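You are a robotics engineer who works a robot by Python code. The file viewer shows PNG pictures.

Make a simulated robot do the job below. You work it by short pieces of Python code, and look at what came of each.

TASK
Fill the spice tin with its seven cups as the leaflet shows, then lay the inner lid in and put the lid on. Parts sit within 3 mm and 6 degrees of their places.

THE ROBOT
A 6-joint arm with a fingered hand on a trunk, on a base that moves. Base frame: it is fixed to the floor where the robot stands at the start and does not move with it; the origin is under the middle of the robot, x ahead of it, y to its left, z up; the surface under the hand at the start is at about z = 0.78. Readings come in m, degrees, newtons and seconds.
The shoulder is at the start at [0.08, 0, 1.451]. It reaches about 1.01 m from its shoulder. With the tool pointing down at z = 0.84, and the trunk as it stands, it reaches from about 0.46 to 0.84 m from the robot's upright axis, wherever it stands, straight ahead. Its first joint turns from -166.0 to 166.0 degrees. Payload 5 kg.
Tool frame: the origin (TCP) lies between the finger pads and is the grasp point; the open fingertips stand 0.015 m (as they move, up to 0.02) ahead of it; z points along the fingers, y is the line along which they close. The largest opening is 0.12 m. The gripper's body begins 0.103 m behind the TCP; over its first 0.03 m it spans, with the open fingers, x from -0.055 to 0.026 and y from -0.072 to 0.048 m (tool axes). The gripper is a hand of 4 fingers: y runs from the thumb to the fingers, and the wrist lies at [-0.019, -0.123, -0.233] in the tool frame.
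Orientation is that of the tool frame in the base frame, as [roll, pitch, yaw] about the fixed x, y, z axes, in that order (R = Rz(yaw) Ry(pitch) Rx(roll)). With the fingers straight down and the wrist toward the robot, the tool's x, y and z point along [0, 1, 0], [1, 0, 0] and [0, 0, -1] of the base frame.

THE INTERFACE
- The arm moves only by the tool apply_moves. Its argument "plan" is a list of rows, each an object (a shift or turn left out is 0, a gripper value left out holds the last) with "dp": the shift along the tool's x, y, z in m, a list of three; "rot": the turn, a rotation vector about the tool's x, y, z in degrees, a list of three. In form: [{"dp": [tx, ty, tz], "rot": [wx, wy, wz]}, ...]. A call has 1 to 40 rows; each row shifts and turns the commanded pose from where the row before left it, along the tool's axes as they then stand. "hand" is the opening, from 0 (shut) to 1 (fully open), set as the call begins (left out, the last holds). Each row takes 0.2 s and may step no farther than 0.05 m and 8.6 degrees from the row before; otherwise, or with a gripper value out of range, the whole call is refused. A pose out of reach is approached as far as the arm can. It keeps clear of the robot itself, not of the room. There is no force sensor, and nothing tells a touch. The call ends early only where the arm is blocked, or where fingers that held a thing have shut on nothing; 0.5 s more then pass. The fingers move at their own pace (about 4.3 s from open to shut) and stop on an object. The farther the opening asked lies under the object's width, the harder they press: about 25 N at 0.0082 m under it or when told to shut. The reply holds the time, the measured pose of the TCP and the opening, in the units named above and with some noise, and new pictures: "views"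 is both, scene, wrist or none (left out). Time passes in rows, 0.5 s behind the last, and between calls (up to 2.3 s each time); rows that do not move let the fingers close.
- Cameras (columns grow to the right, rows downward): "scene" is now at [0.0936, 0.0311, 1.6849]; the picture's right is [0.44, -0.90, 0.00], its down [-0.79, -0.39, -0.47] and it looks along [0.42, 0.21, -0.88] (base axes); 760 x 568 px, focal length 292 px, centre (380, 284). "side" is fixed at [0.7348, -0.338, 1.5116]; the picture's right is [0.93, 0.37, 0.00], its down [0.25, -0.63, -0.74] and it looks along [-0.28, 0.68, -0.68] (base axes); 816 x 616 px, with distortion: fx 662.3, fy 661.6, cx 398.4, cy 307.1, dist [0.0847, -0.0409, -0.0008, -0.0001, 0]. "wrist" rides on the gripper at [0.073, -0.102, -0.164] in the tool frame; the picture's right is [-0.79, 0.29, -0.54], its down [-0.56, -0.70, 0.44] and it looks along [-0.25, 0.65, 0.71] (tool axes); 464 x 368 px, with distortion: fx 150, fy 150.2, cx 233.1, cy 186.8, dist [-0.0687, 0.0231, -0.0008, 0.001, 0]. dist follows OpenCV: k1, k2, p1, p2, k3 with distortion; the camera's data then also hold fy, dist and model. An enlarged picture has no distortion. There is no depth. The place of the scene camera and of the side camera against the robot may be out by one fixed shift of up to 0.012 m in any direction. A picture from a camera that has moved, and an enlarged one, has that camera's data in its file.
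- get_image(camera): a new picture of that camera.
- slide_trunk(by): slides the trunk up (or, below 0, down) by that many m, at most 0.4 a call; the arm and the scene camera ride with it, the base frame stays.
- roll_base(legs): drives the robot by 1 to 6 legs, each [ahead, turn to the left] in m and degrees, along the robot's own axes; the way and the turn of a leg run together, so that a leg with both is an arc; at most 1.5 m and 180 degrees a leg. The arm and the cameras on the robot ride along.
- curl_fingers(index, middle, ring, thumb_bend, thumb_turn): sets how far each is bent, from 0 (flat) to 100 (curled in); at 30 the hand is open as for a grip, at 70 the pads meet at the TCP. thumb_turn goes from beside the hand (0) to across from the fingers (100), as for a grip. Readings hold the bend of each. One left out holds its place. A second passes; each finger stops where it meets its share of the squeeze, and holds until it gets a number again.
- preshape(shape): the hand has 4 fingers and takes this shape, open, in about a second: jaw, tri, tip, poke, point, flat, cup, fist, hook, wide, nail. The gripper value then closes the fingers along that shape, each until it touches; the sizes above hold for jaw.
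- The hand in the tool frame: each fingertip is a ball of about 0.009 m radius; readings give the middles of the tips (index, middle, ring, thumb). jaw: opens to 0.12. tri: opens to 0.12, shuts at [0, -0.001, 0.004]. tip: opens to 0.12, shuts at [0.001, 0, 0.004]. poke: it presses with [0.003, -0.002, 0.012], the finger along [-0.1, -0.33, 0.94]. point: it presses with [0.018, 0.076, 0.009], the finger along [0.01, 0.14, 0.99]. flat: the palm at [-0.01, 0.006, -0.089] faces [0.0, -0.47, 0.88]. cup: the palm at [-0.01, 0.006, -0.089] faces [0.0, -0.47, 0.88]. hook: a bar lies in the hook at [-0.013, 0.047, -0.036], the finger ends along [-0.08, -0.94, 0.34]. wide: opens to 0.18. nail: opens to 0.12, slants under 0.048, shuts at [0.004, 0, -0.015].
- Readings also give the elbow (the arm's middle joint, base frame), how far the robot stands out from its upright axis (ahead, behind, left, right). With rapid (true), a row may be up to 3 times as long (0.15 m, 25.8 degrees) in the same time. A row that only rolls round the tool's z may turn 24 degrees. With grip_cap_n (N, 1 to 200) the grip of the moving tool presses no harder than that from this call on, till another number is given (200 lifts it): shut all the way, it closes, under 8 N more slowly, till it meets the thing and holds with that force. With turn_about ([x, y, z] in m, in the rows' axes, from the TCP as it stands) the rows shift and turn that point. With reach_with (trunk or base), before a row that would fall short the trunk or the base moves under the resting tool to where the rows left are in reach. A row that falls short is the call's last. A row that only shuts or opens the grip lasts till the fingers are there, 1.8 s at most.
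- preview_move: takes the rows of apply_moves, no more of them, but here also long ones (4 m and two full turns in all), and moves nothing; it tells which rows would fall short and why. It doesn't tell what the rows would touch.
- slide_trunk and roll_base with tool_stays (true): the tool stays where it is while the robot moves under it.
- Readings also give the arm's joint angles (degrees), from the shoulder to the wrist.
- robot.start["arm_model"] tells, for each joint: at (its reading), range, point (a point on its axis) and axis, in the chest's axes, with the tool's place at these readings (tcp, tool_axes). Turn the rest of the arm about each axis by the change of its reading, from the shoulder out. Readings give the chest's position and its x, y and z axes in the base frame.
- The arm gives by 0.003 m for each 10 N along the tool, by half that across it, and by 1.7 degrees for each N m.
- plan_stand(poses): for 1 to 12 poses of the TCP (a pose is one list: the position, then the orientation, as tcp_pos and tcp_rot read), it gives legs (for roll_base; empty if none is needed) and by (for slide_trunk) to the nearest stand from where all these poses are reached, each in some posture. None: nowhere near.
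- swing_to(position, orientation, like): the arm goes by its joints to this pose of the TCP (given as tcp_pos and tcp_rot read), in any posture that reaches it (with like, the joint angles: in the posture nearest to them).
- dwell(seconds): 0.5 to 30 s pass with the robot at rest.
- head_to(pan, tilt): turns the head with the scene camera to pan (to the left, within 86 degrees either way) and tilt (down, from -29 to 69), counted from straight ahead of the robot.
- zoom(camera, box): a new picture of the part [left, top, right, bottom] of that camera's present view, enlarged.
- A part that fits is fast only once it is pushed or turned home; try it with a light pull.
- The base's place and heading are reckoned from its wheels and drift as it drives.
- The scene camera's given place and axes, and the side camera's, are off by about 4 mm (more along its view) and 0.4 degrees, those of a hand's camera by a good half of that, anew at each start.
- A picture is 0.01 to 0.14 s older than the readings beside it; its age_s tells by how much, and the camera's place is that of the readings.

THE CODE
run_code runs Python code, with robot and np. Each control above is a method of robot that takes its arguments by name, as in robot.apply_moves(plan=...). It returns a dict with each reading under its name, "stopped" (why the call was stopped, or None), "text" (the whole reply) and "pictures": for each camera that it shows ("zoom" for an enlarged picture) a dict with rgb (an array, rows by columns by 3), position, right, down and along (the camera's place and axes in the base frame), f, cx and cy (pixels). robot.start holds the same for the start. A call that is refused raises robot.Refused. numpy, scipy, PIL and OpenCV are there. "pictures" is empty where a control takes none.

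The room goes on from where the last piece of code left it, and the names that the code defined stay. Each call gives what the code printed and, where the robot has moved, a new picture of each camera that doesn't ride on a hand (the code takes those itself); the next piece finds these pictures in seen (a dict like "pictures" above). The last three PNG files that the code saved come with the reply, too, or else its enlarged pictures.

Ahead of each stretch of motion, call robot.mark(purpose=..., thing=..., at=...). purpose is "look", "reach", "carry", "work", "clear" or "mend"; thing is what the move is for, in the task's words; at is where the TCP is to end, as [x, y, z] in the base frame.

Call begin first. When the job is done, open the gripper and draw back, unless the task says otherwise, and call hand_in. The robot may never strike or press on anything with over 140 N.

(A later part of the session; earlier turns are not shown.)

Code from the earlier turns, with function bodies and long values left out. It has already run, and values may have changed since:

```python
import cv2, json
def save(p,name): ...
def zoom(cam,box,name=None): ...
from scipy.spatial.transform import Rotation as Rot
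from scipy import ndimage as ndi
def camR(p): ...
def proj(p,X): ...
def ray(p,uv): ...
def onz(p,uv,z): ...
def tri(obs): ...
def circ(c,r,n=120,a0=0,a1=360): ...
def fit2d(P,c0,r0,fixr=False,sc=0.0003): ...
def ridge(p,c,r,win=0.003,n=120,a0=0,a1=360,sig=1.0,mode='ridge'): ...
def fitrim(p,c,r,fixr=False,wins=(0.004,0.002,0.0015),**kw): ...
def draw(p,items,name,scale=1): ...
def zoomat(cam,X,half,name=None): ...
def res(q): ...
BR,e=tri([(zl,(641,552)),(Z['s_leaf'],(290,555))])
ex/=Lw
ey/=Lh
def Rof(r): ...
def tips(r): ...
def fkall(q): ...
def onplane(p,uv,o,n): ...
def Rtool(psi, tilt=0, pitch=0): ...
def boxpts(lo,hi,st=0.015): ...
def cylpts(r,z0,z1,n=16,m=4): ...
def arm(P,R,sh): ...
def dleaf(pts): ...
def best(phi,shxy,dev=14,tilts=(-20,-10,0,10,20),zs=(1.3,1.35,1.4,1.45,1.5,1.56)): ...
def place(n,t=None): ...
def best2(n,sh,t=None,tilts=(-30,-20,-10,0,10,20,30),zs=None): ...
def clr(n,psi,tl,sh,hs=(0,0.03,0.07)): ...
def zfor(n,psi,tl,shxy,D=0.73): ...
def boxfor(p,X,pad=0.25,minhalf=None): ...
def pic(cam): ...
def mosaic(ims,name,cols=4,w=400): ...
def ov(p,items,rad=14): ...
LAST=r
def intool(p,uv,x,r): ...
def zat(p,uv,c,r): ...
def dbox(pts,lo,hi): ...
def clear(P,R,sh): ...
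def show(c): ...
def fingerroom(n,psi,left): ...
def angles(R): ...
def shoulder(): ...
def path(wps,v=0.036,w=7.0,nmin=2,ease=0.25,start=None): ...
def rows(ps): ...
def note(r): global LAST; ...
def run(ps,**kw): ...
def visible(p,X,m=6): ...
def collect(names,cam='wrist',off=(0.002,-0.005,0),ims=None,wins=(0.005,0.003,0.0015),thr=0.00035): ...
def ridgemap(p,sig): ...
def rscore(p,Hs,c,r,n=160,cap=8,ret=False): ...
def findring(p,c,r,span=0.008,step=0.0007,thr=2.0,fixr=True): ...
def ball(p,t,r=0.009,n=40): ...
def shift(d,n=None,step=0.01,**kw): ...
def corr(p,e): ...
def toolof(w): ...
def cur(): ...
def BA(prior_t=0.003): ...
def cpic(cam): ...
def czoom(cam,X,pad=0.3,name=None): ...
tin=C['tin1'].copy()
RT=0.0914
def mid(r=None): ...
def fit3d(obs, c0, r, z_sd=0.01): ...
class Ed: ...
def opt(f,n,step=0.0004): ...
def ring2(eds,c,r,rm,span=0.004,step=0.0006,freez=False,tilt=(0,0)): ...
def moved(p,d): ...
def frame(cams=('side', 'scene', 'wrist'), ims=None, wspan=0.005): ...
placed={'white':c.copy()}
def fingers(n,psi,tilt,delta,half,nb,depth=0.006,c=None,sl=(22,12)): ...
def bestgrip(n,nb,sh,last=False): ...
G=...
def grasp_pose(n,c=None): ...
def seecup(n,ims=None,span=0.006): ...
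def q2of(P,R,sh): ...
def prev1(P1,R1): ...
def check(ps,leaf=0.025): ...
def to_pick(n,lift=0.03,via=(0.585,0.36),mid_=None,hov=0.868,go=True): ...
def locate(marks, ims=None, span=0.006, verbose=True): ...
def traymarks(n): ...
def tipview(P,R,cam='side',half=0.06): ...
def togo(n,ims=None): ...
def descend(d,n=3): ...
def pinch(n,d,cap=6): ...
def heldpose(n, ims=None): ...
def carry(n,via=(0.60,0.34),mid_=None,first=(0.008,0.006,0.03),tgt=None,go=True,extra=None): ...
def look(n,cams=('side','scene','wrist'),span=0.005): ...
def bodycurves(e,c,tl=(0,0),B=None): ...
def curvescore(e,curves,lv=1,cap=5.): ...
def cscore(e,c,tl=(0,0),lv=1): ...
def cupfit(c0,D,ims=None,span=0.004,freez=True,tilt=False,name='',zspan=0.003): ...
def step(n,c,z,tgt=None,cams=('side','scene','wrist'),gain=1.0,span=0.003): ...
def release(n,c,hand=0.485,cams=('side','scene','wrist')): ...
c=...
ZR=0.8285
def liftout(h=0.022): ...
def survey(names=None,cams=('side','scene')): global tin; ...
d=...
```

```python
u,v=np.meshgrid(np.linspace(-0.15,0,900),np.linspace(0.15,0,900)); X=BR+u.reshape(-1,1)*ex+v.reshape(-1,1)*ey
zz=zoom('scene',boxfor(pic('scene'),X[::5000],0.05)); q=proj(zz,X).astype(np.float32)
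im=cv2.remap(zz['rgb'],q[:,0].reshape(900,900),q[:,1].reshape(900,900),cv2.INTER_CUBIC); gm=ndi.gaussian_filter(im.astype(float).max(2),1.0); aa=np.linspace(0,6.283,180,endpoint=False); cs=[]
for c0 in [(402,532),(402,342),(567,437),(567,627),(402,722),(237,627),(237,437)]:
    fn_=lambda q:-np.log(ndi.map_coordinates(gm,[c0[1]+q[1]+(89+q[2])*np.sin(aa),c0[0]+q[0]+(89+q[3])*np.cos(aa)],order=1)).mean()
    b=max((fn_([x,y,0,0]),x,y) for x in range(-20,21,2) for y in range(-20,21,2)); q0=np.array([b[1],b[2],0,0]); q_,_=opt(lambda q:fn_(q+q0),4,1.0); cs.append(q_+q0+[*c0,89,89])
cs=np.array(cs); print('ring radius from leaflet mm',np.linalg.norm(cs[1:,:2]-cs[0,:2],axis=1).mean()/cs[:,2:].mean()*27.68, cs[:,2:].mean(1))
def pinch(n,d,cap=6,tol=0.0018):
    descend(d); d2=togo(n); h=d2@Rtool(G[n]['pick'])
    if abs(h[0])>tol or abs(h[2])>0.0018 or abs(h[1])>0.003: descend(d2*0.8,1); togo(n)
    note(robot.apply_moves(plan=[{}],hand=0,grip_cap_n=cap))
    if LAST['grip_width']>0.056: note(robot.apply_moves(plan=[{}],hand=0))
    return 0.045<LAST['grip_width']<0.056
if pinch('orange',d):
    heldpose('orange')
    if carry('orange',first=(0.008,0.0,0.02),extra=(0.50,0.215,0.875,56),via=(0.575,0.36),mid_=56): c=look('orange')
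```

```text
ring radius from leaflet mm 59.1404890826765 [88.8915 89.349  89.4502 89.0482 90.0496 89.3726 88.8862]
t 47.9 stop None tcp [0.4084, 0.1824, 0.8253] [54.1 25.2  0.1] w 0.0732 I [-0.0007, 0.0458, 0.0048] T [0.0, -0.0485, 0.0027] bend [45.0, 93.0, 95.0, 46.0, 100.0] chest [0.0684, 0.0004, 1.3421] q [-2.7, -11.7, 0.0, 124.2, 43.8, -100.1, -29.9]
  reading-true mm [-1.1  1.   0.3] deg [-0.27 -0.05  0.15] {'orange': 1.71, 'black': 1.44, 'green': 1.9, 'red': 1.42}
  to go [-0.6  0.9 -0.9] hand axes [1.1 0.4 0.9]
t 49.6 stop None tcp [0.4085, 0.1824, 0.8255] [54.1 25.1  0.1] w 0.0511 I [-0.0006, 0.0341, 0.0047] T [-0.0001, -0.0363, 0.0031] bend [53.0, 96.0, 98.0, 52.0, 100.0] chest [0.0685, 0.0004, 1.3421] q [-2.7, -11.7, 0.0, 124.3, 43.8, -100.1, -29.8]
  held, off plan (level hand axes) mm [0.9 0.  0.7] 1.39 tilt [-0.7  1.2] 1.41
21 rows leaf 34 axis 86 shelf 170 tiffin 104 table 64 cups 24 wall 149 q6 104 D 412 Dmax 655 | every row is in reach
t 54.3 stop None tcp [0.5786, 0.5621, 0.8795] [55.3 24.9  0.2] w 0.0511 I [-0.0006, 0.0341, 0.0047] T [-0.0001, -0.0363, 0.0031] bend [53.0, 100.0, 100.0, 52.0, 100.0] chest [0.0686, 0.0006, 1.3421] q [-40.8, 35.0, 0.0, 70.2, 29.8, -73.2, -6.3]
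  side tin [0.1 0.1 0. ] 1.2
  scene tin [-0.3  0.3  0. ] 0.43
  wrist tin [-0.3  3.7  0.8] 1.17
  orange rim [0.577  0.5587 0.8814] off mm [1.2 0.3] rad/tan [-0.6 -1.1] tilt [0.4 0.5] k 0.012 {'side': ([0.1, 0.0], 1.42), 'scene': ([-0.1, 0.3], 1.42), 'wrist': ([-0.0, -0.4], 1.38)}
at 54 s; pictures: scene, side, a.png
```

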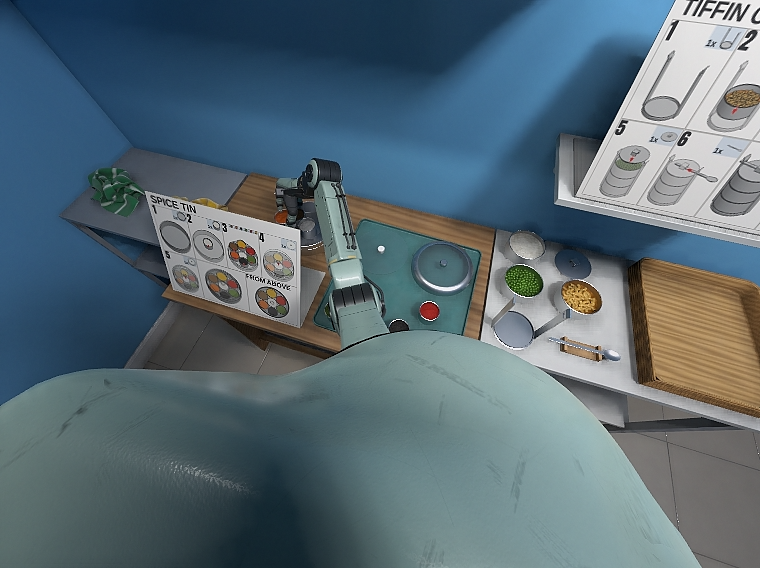

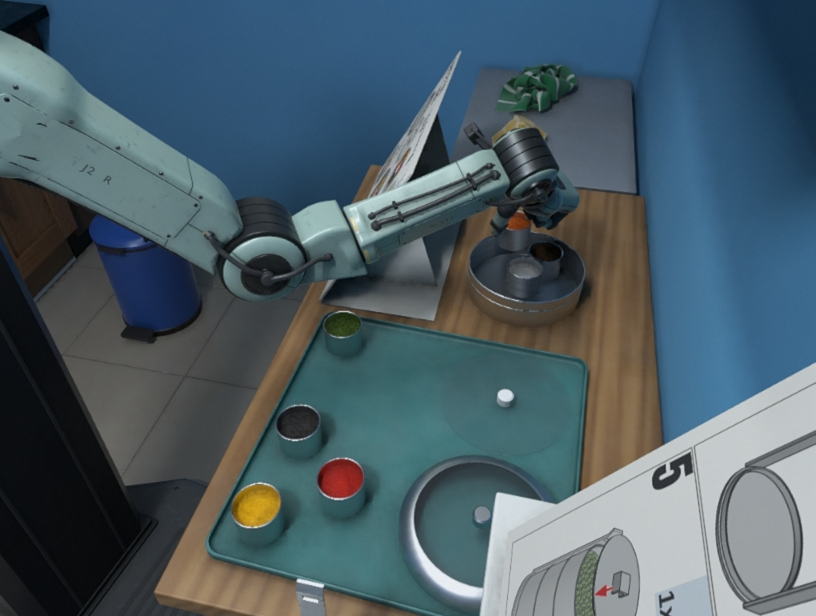

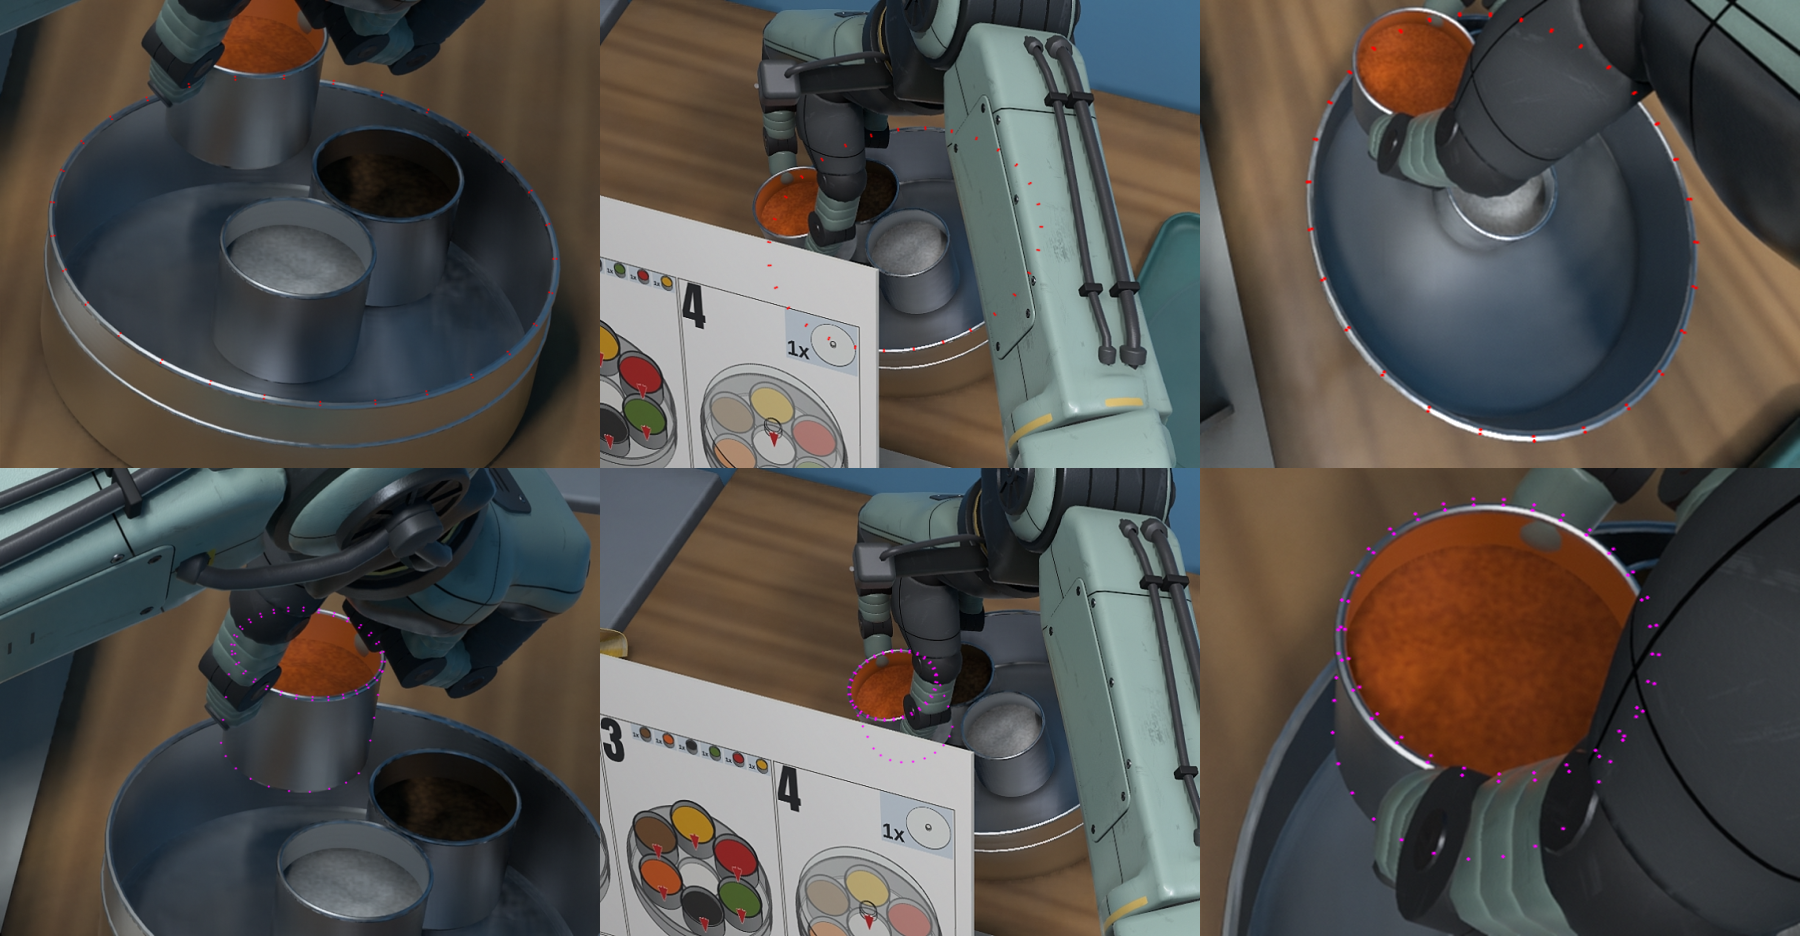

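```python
RR=0.0592
def step(n,c,z,tgt=None,cams=('side','scene','wrist'),gain=1.0,span=0.003,dpsi=0):
    tgt=place(n) if tgt is None else tgt
    d=np.r_[(tgt-c[:2])*gain,z-c[2]]; P,R=cur(); R1=Rot.from_euler('z',dpsi,degrees=True).as_matrix()@R
    fr=[0.06,0.18,0.38,0.6,0.8,0.94,1] if abs(d[2])>0.02 else ([0.35,1] if abs(d[2])>0.0025 else [1])
    ps=[(P,R)]+[(P+np.r_[d[:2],d[2]*k],R1) for k in fr]
    if not check(ps,0.02): print('NOT RUN'); return c
    run(ps); ims=[]
    D=frame(cams,ims,0.007); c=cupfit(np.r_[(c+d)[:2],max(z,ZR)],D,ims,span,tilt=True,name=n,zspan=0.002); mosaic(ims,'a.png',len(cams),600); return c
c=step('orange',c,ZR+0.006,dpsi=1)
```

```text
7 rows leaf 34 axis 85 shelf 385 tiffin 263 table 67 cups 106 wall 147 q6 73 D 657 Dmax 678 | every row is in reach
t 55.9 stop None tcp [0.5788, 0.5601, 0.8311] [56.2 25.   0.2] w 0.0511 I [-0.0006, 0.0341, 0.0047] T [-0.0001, -0.0363, 0.0031] bend [53.0, 100.0, 100.0, 52.0, 100.0] chest [0.0686, 0.0006, 1.3421] q [-40.6, 34.5, 0.0, 63.3, 31.8, -67.4, -11.5]
  side tin [0.1 0.1 0. ] 1.16
  scene tin [-0.4  0.4  0. ] 0.5
  wrist tin [ 0.4  4.2 -1.5] 1.08
  orange rim [0.5756 0.5585 0.8332] off mm [-0.4  0.3] rad/tan [0.5 0.1] tilt [-0.7  1.2] k -0.007 {'side': ([0.1, -0.0], 1.51), 'scene': ([0.8, -0.3], 0.8), 'wrist': ([-0.1, 0.0], 1.94)}
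at 56 s; pictures: scene, side, a.png
```

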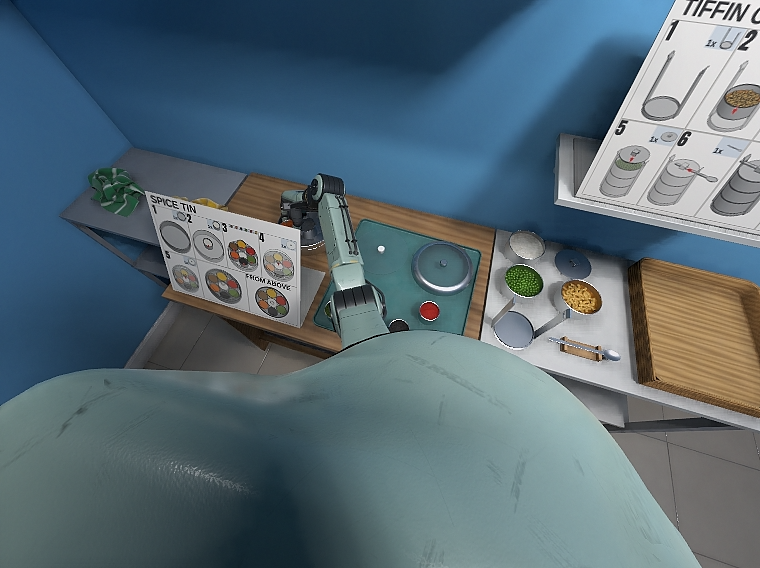

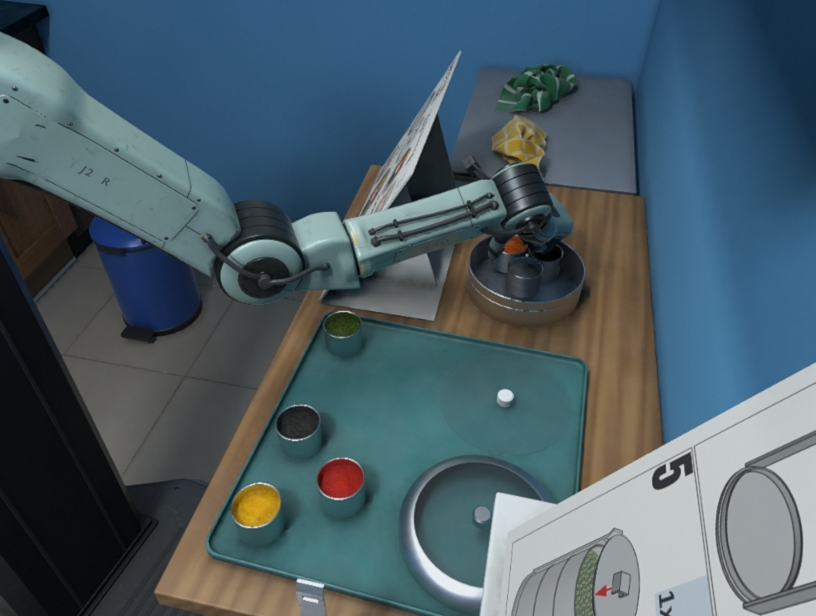

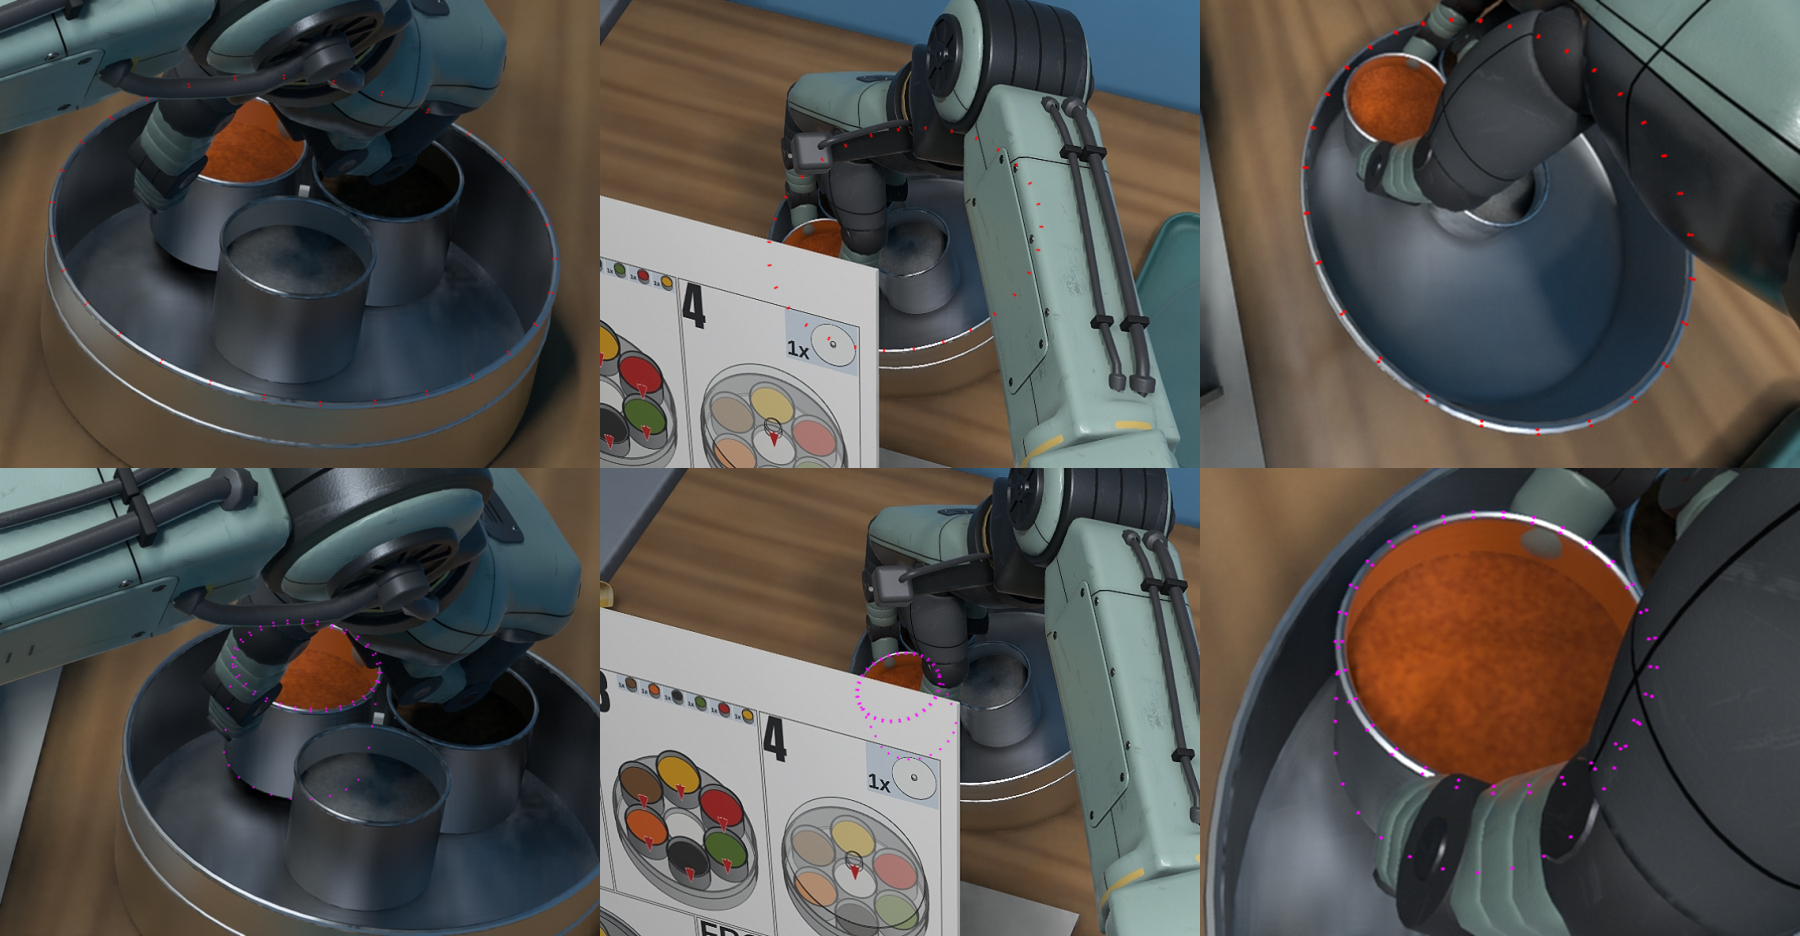

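```python
c=step('orange',c,ZR-0.0008,gain=0.5)
if np.linalg.norm(c[:2]-place('orange'))<0.0013 and c[2]<ZR+0.001: c=release('orange',c)
```

```text
2 rows leaf 42 axis 87 shelf 386 tiffin 263 table 62 cups 104 wall 148 q6 67 D 678 Dmax 680 | every row is in reach
t 56.6 stop None tcp [0.5789, 0.5601, 0.8269] [56.2 25.   0.2] w 0.0511 I [-0.0006, 0.0341, 0.0047] T [-0.0001, -0.0363, 0.0031] bend [53.0, 100.0, 100.0, 52.0, 100.0] chest [0.0686, 0.0007, 1.3421] q [-40.6, 34.5, 0.0, 62.5, 31.9, -66.7, -11.9]
  side tin [0.  0.2 0. ] 1.13
  scene tin [-0.3  0.3  0. ] 0.54
  wrist tin [ 0.4  3.1 -1.8] 1.07
  orange rim [0.5754 0.5591 0.8285] off mm [-0.5  0.9] rad/tan [ 1.1 -0.2] tilt [-0.9  0.8] k 0.012 {'side': ([-0.0, -0.1], 1.37), 'scene': ([1.8, -1.4], 0.74), 'wrist': ([-0.0, 0.1], 1.57)}
t 58.1 stop None tcp [0.5789, 0.5601, 0.8272] [56.2 25.   0.2] w 0.0581 I [-0.0001, 0.0378, 0.0047] T [0.0001, -0.0402, 0.0029] bend [50.0, 94.0, 96.0, 50.0, 100.0] chest [0.0685, 0.0006, 1.3421] q [-40.6, 34.5, 0.0, 62.5, 31.9, -66.8, -11.9]
  side tin [0.  0.2 0. ] 1.13
  scene tin [-0.2  0.1  0. ] 0.52
  wrist tin [ 0.4  3.2 -1.7] 1.08
  orange rim [0.5758 0.5588 0.827 ] off mm [-0.1  0.6] rad/tan [ 0.5 -0.3] tilt [0.5 0.3] k 0.004 {'side': ([0.6, -0.2], 1.31), 'scene': ([1.7, -1.0], 0.8), 'wrist': ([-0.1, -0.1], 1.98)}
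at 58 s; pictures: scene, side, a.png
```

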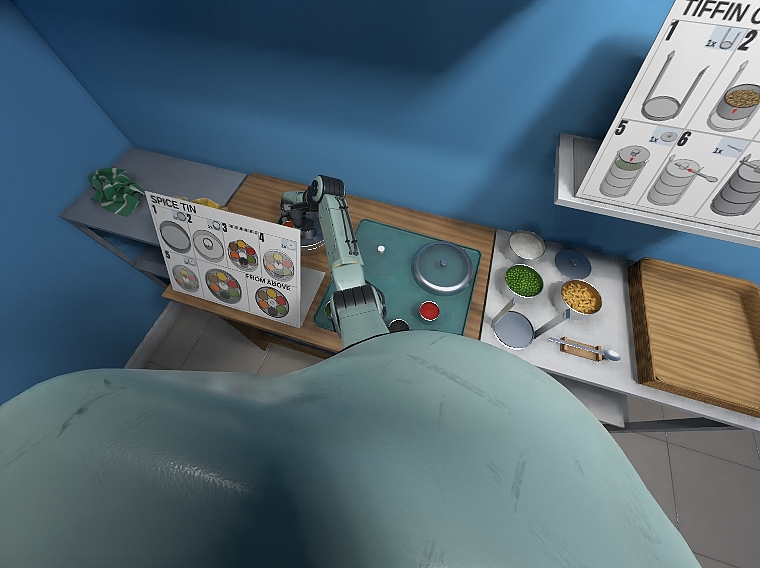

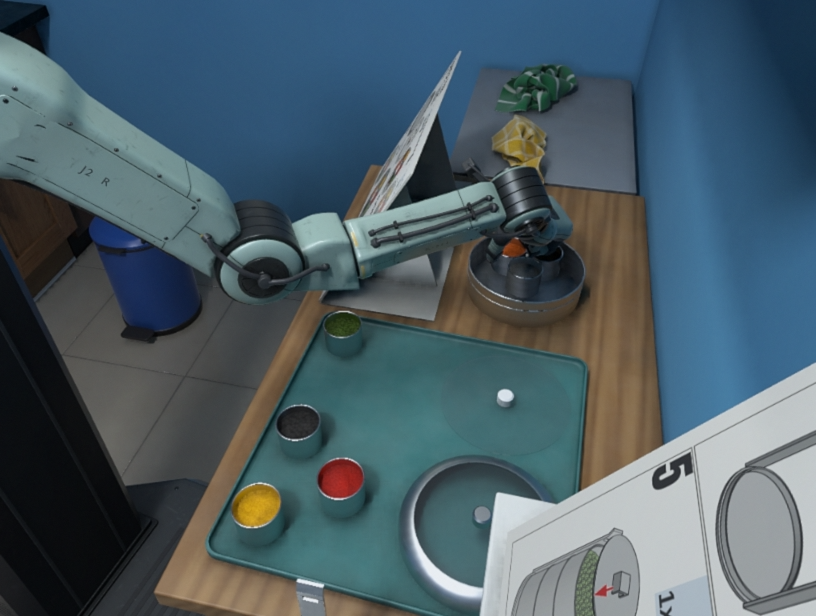

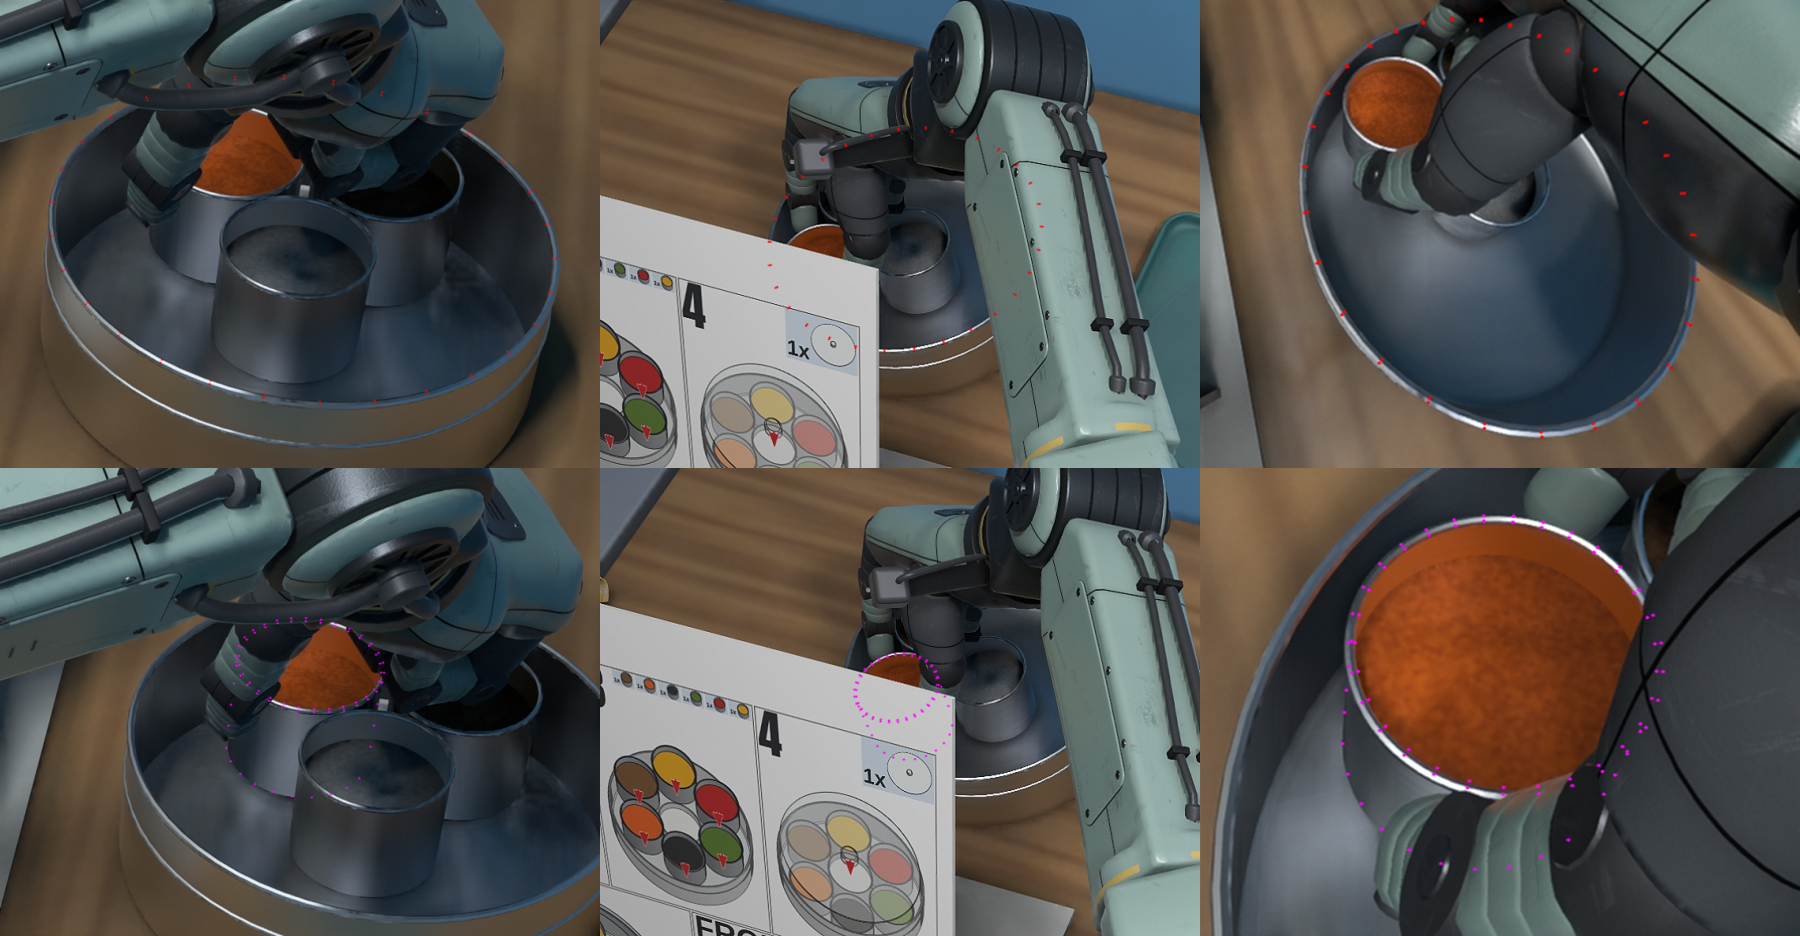

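```python
placed['orange']=c; liftout()
G['black']['pick']=58
if to_pick('black',lift=0.012,via=(0.56,0.31),hov=0.860):
    ims=survey(); i2=[]; d=togo('black',i2); mosaic(ims+[i2[0],i2[-1]],'a.png',2,600)
```

```text
t 59.1 stop None tcp [0.578, 0.5589, 0.848] [56.2 24.8  0. ] w 0.0582 I [-0.0001, 0.0378, 0.0047] T [0.0001, -0.0402, 0.0029] bend [50.0, 93.0, 95.0, 50.0, 100.0] chest [0.0685, 0.0006, 1.3421] q [-40.6, 34.4, 0.0, 66.1, 31.1, -69.7, -9.9]
18 rows leaf 18 axis 85 shelf 199 tiffin 99 table 84 cups 65 wall 149 q6 108 D 368 Dmax 670 | every row is in reach
NOT RUN
at 59 s; pictures: scene, side
```

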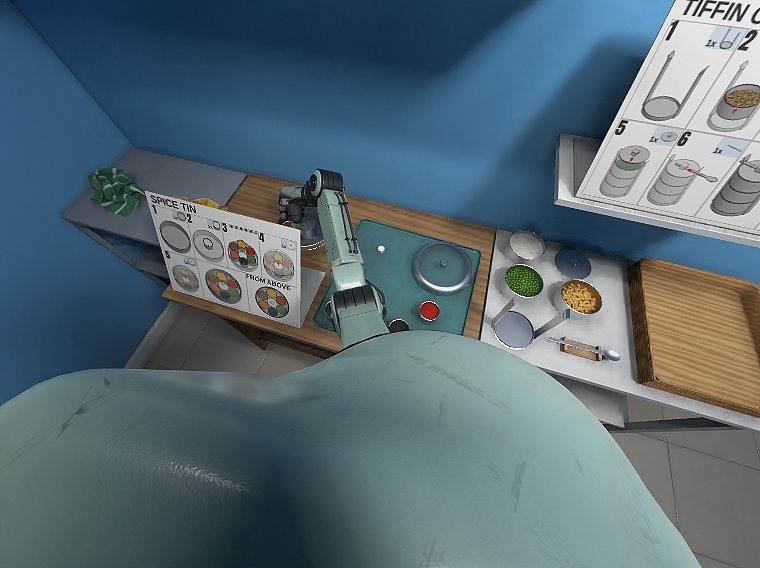

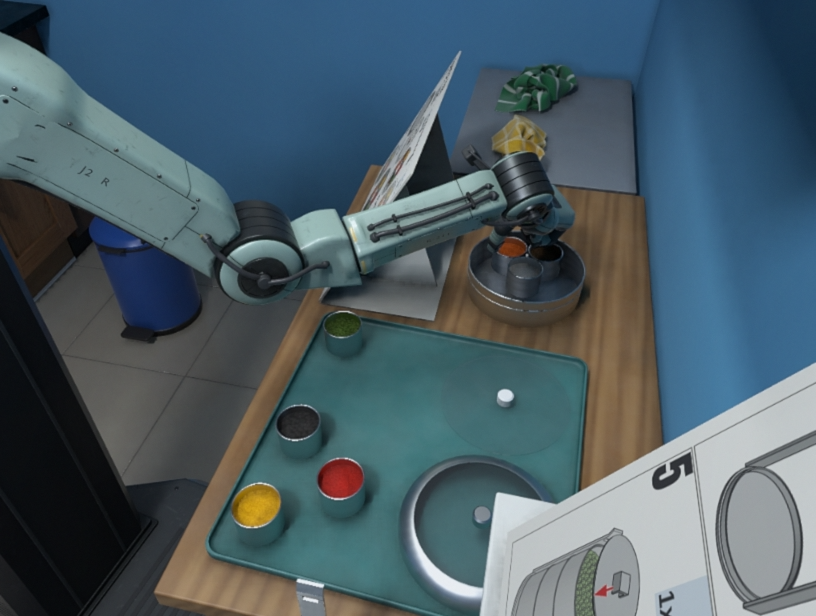

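```python
if to_pick('black',lift=0.012,via=(0.585,0.40),mid_=(58,23),hov=0.860):
    ims=survey(); i2=[]; d=togo('black',i2); mosaic(ims+[i2[0],i2[-1]],'a.png',2,600)
```

```text
18 rows leaf 35 axis 85 shelf 199 tiffin 99 table 84 cups 65 wall 149 q6 108 D 368 Dmax 670 | every row is in reach
t 63.2 stop None tcp [0.4236, 0.0979, 0.847] [58.2 10.1 -0.3] w 0.0742 I [-0.0003, 0.0455, 0.0054] T [0.0001, -0.0479, 0.0027] bend [44.0, 93.0, 95.0, 46.0, 100.0] chest [0.0684, 0.0003, 1.3421] q [8.7, -12.3, 0.0, 132.6, 39.8, -107.5, -46.6]
  side tin [0.2 0.  0. ] 1.51
  scene tin [-0.3  0.1  0. ] 1.38
  white rim [0.6132 0.5126 0.8285] off mm [-0.2  0.3] rad/tan [-0.2  0.3] tilt [-0. -0.] k 0.012 {'side': ([0.1, 0.1], 2.56), 'scene': ([-0.0, -0.1], 2.49)}
  brown rim [0.6344 0.5668 0.8285] off mm [ 0.1 -0.9] rad/tan [-0.8 -0.4] tilt [0. 0.] k 0.012 {'side': ([0.1, 0.1], 2.47), 'scene': ([-0.2, -0.1], 2.29)}
  orange rim [0.5762 0.557  0.8285] off mm [ 0.3 -1.2] rad/tan [-1.1  0.5] tilt [-0.  0.] k 0.012 {'side': ([-0.0, 0.0], 2.73), 'scene': ([0.2, -0.2], 1.29)}
  reading-true mm [-0.4  0.6 -1.5] deg [-0.29 -0.09  0.06] {'black': 1.83, 'green': 1.75, 'red': 1.17, 'yellow': 2.29}
  to go [ -1.8   1.  -21.7] hand axes [ 2.1 -0.1 21.7]
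at 63 s; pictures: scene, side, a.png
```

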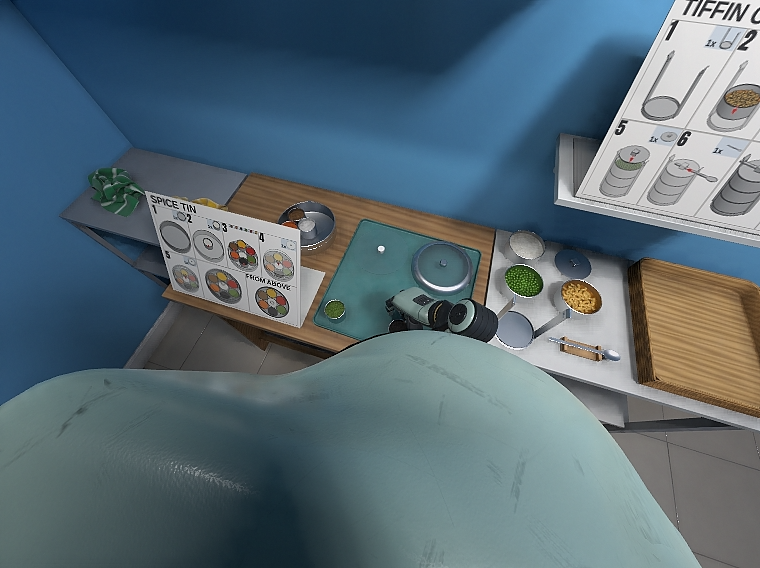

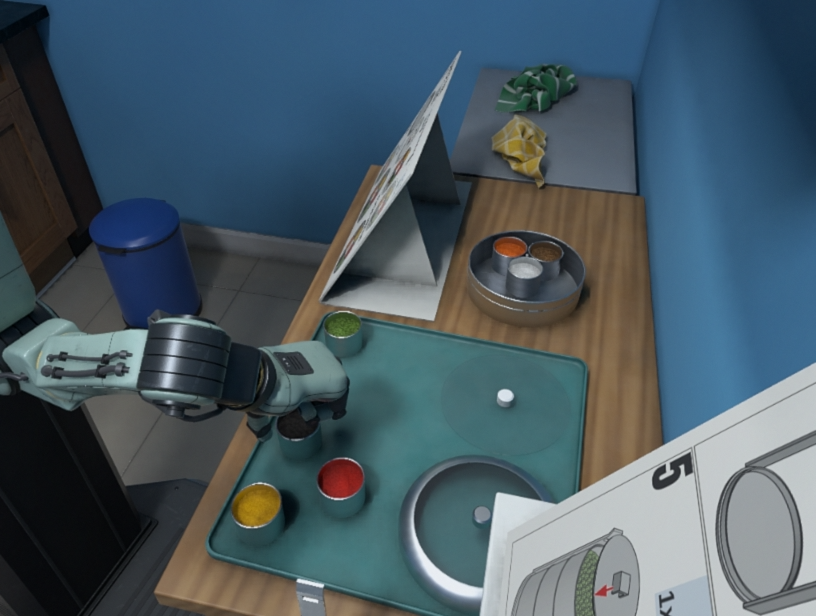

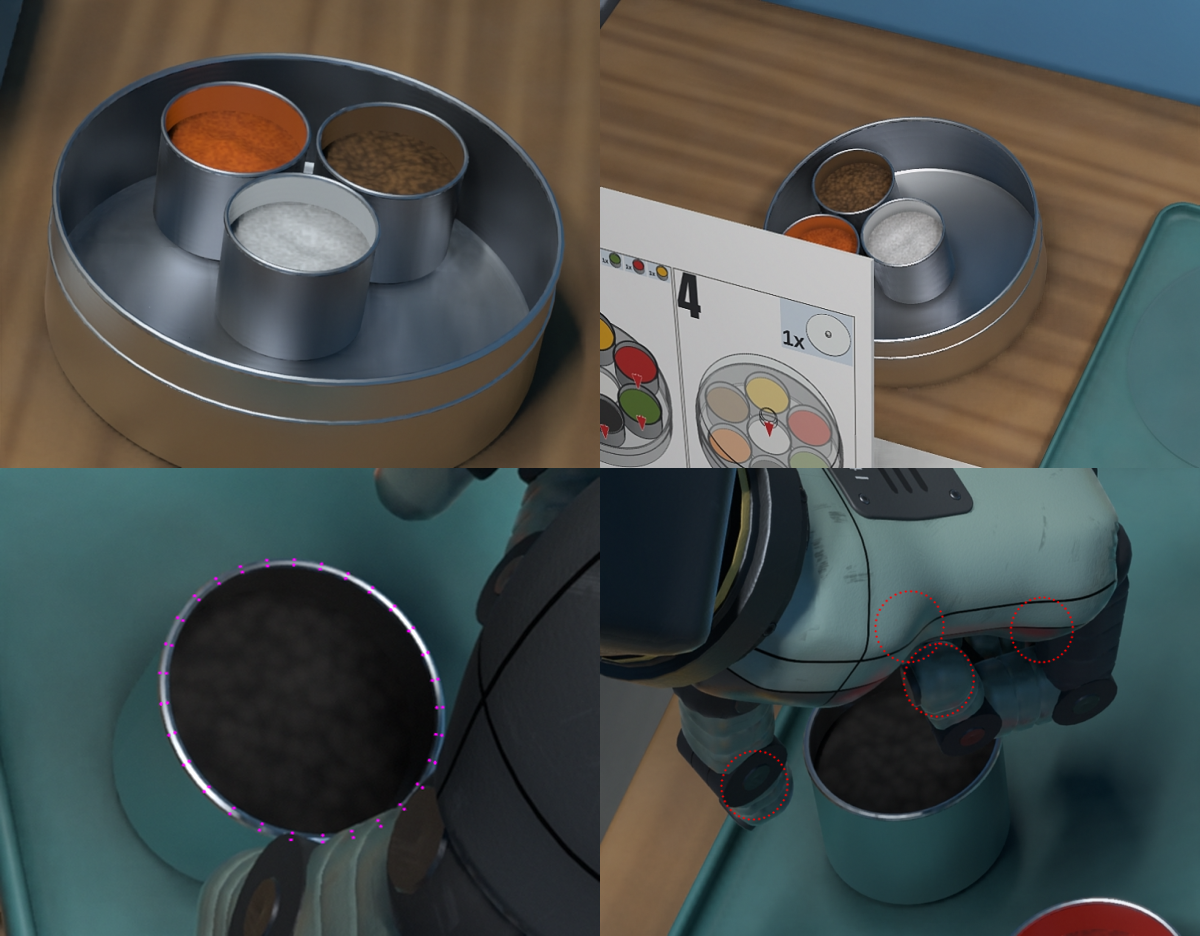

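```python
if pinch('black',d):
    heldpose('black')
    if carry('black',first=(0.006,0.006,0.02),extra=(0.51,0.19,0.872,70),via=(0.565,0.35),mid_=95): c=look('black')
```

```text
t 64.3 stop None tcp [0.4205, 0.0975, 0.8258] [58.2 10.1 -0.2] w 0.0742 I [-0.0003, 0.0455, 0.0054] T [0.0001, -0.0479, 0.0027] bend [44.0, 93.0, 95.0, 46.0, 100.0] chest [0.0684, 0.0004, 1.3421] q [8.6, -13.9, 0.0, 130.0, 39.1, -104.3, -49.3]
  reading-true mm [ 1.1  1.  -1.1] deg [-0.41 -0.07  0.15] {'black': 1.43, 'green': 1.7, 'red': 1.34}
  to go [ 0.5  0.4 -0.3] hand axes [-0.2  0.6  0.3]
t 66.0 stop None tcp [0.4205, 0.0978, 0.8256] [58.2 10.  -0.2] w 0.0499 I [0.0, 0.0343, 0.0054] T [0.0009, -0.0361, 0.0028] bend [53.0, 96.0, 98.0, 53.0, 100.0] chest [0.0685, 0.0004, 1.3421] q [8.6, -13.9, 0.0, 130.1, 39.0, -104.3, -49.2]
  held, off plan (level hand axes) mm [-0.3  0.9  0.6] 1.28 tilt [-0.5  0.7] 1.29
20 rows leaf 37 axis 109 shelf 177 tiffin 83 table 82 cups 42 wall 117 q6 107 D 380 Dmax 696 | every row is in reach
t 70.4 stop None tcp [0.5539, 0.507, 0.8794] [111.4  10.   -0.1] w 0.0499 I [0.0, 0.0343, 0.0054] T [0.0009, -0.0361, 0.0028] bend [53.0, 100.0, 100.0, 53.0, 100.0] chest [0.0685, 0.0006, 1.3421] q [-39.2, 44.5, 0.0, 56.7, 38.4, -95.7, -63.0]
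  side tin [0.1 0.1 0. ] 1.42
  scene tin [-0.4  0.4  0. ] 0.58
  wrist tin [ 0.6  5.6 -0.5] 1.21
  black rim [0.5543 0.502  0.8838] off mm [-0.7 -0.8] rad/tan [0.9 0.7] tilt [-0.8  0.3] k 0.012 {'side': ([0.0, 0.1], 2.41), 'scene': ([-0.0, -0.0], 1.18), 'wrist': ([-1.7, -0.0], 1.97)}
at 70 s; pictures: scene, side, a.png
```

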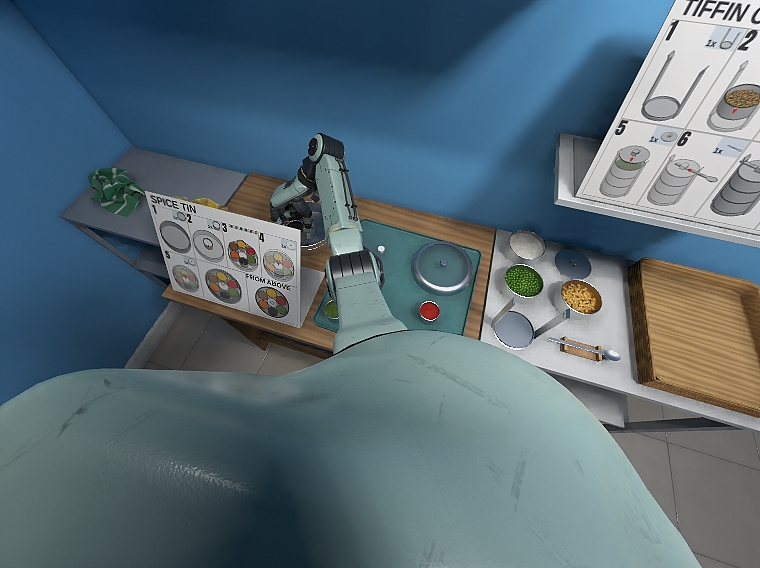

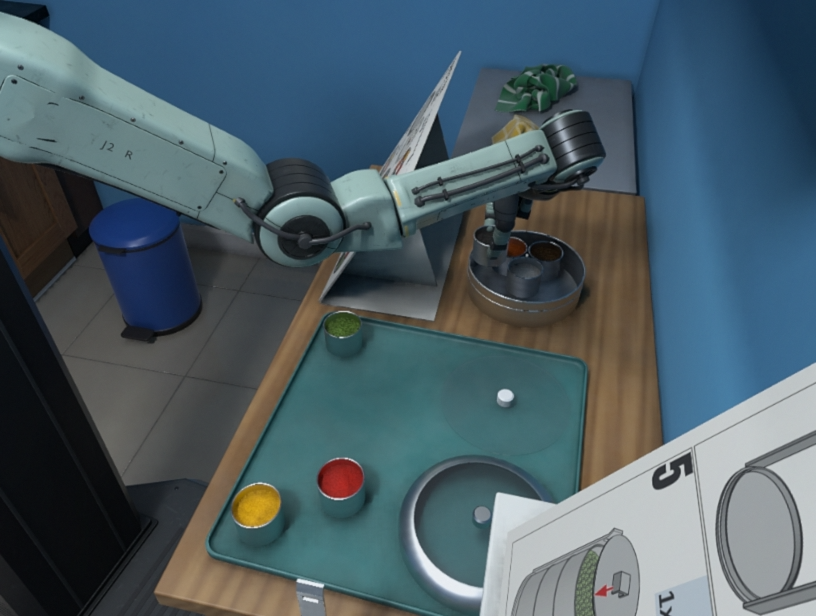

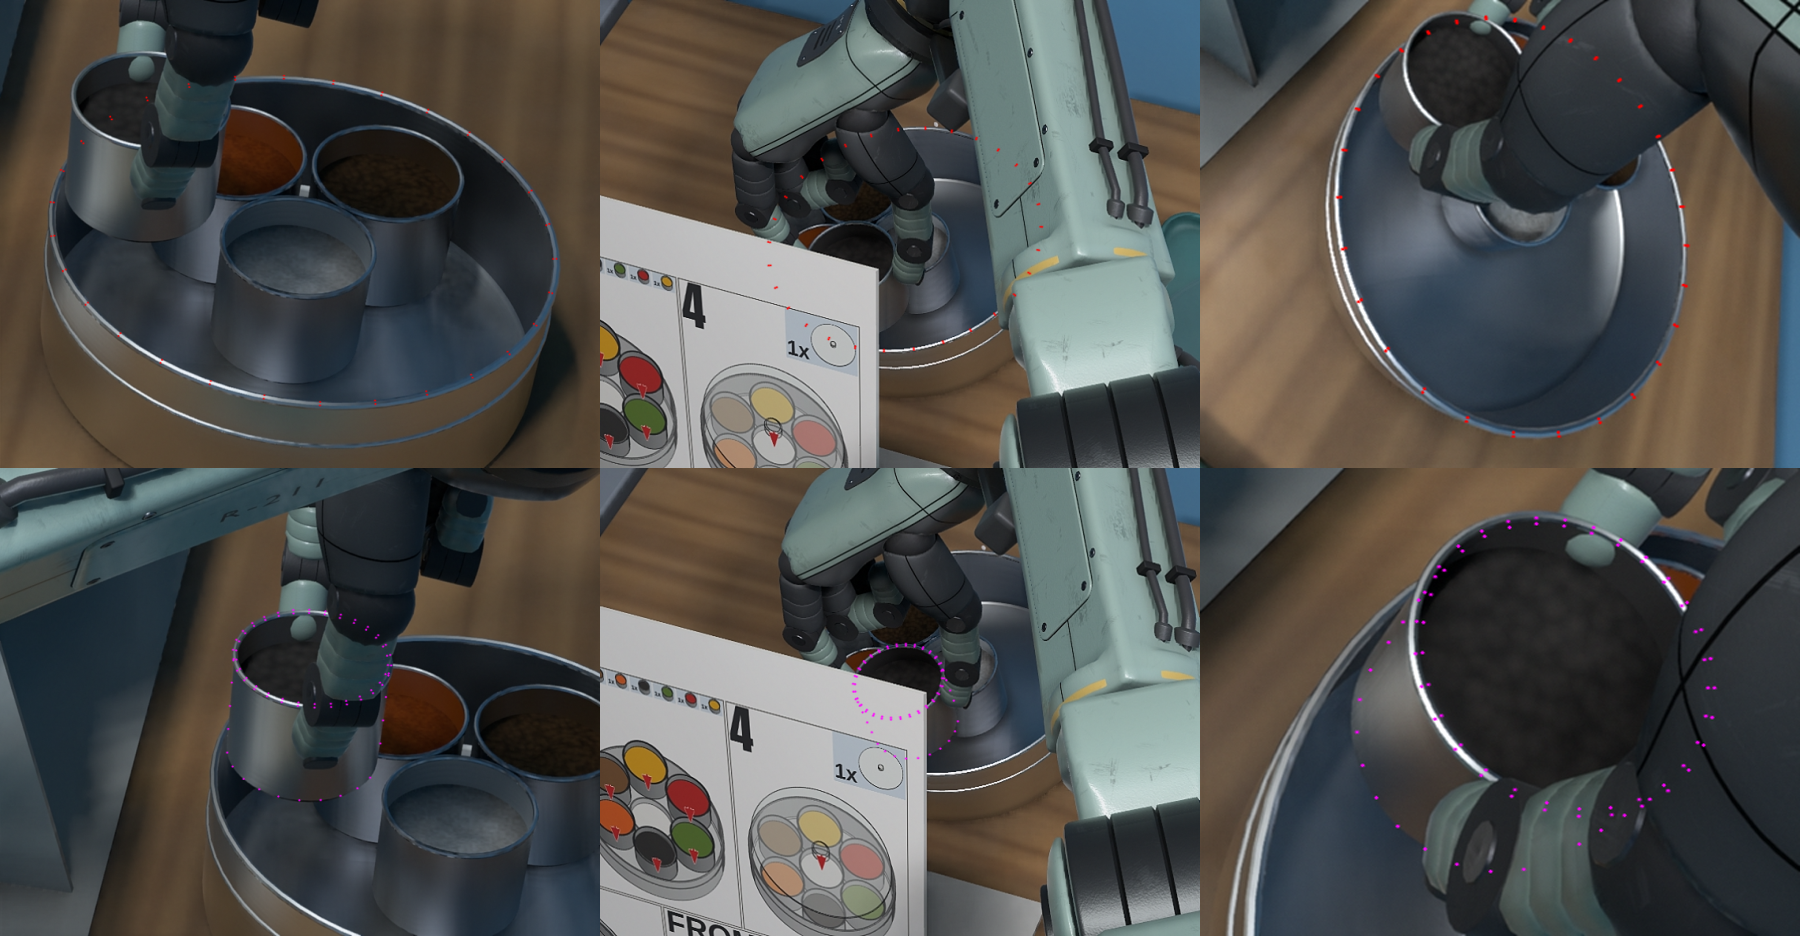

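```python
c=step('black',c,ZR+0.006)
if np.linalg.norm(c[:2]-place('black'))<0.002 and abs(c[2]-ZR-0.006)<0.0025:
    c=step('black',c,ZR-0.0008,gain=0.7)
```

```text
7 rows leaf 35 axis 99 shelf 366 tiffin 284 table 86 cups 150 wall 118 q6 95 D 696 Dmax 715 | every row is in reach
t 72.3 stop None tcp [0.5532, 0.5067, 0.8301] [111.4  10.   -0.1] w 0.0499 I [0.0, 0.0343, 0.0054] T [0.0009, -0.0361, 0.0028] bend [53.0, 100.0, 100.0, 53.0, 100.0] chest [0.0686, 0.0007, 1.3421] q [-39.2, 44.2, 0.0, 48.8, 38.2, -89.3, -68.0]
  side tin [0.  0.1 0. ] 1.37
  scene tin [-0.3  0.3  0. ] 0.44
  wrist tin [ 1.1  3.7 -0. ] 1.23
  black rim [0.554  0.5035 0.8325] off mm [-1.1  0.8] rad/tan [ 0.9 -0.9] tilt [0.3 1.5] k -0.001 {'side': ([0.6, 0.2], 1.98), 'scene': ([-0.2, -0.1], 0.93), 'wrist': ([-0.3, 0.0], 2.0)}
2 rows leaf 41 axis 100 shelf 364 tiffin 282 table 82 cups 147 wall 119 q6 89 D 713 Dmax 715 | every row is in reach
t 73.1 stop None tcp [0.5543, 0.5072, 0.8271] [111.4  10.   -0.1] w 0.0499 I [0.0, 0.0343, 0.0054] T [0.0009, -0.0361, 0.0028] bend [53.0, 100.0, 100.0, 53.0, 100.0] chest [0.0686, 0.0008, 1.3421] q [-39.1, 44.6, 0.0, 47.4, 38.2, -88.5, -68.7]
  side tin [0.1 0.2 0. ] 1.36
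  scene tin [-0.3  0.3  0. ] 0.48
  wrist tin [-0.2  3.3 -2. ] 1.23
  black rim [0.5549 0.504  0.8282] off mm [-0.1  1.2] rad/tan [-0.1 -1.2] tilt [-0.5  0.4] k -0.003 {'side': ([0.1, 0.1], 2.08), 'scene': ([-0.1, -0.1], 0.92), 'wrist': ([-1.1, 0.2], 2.2)}
at 73 s; pictures: scene, side, a.png
```

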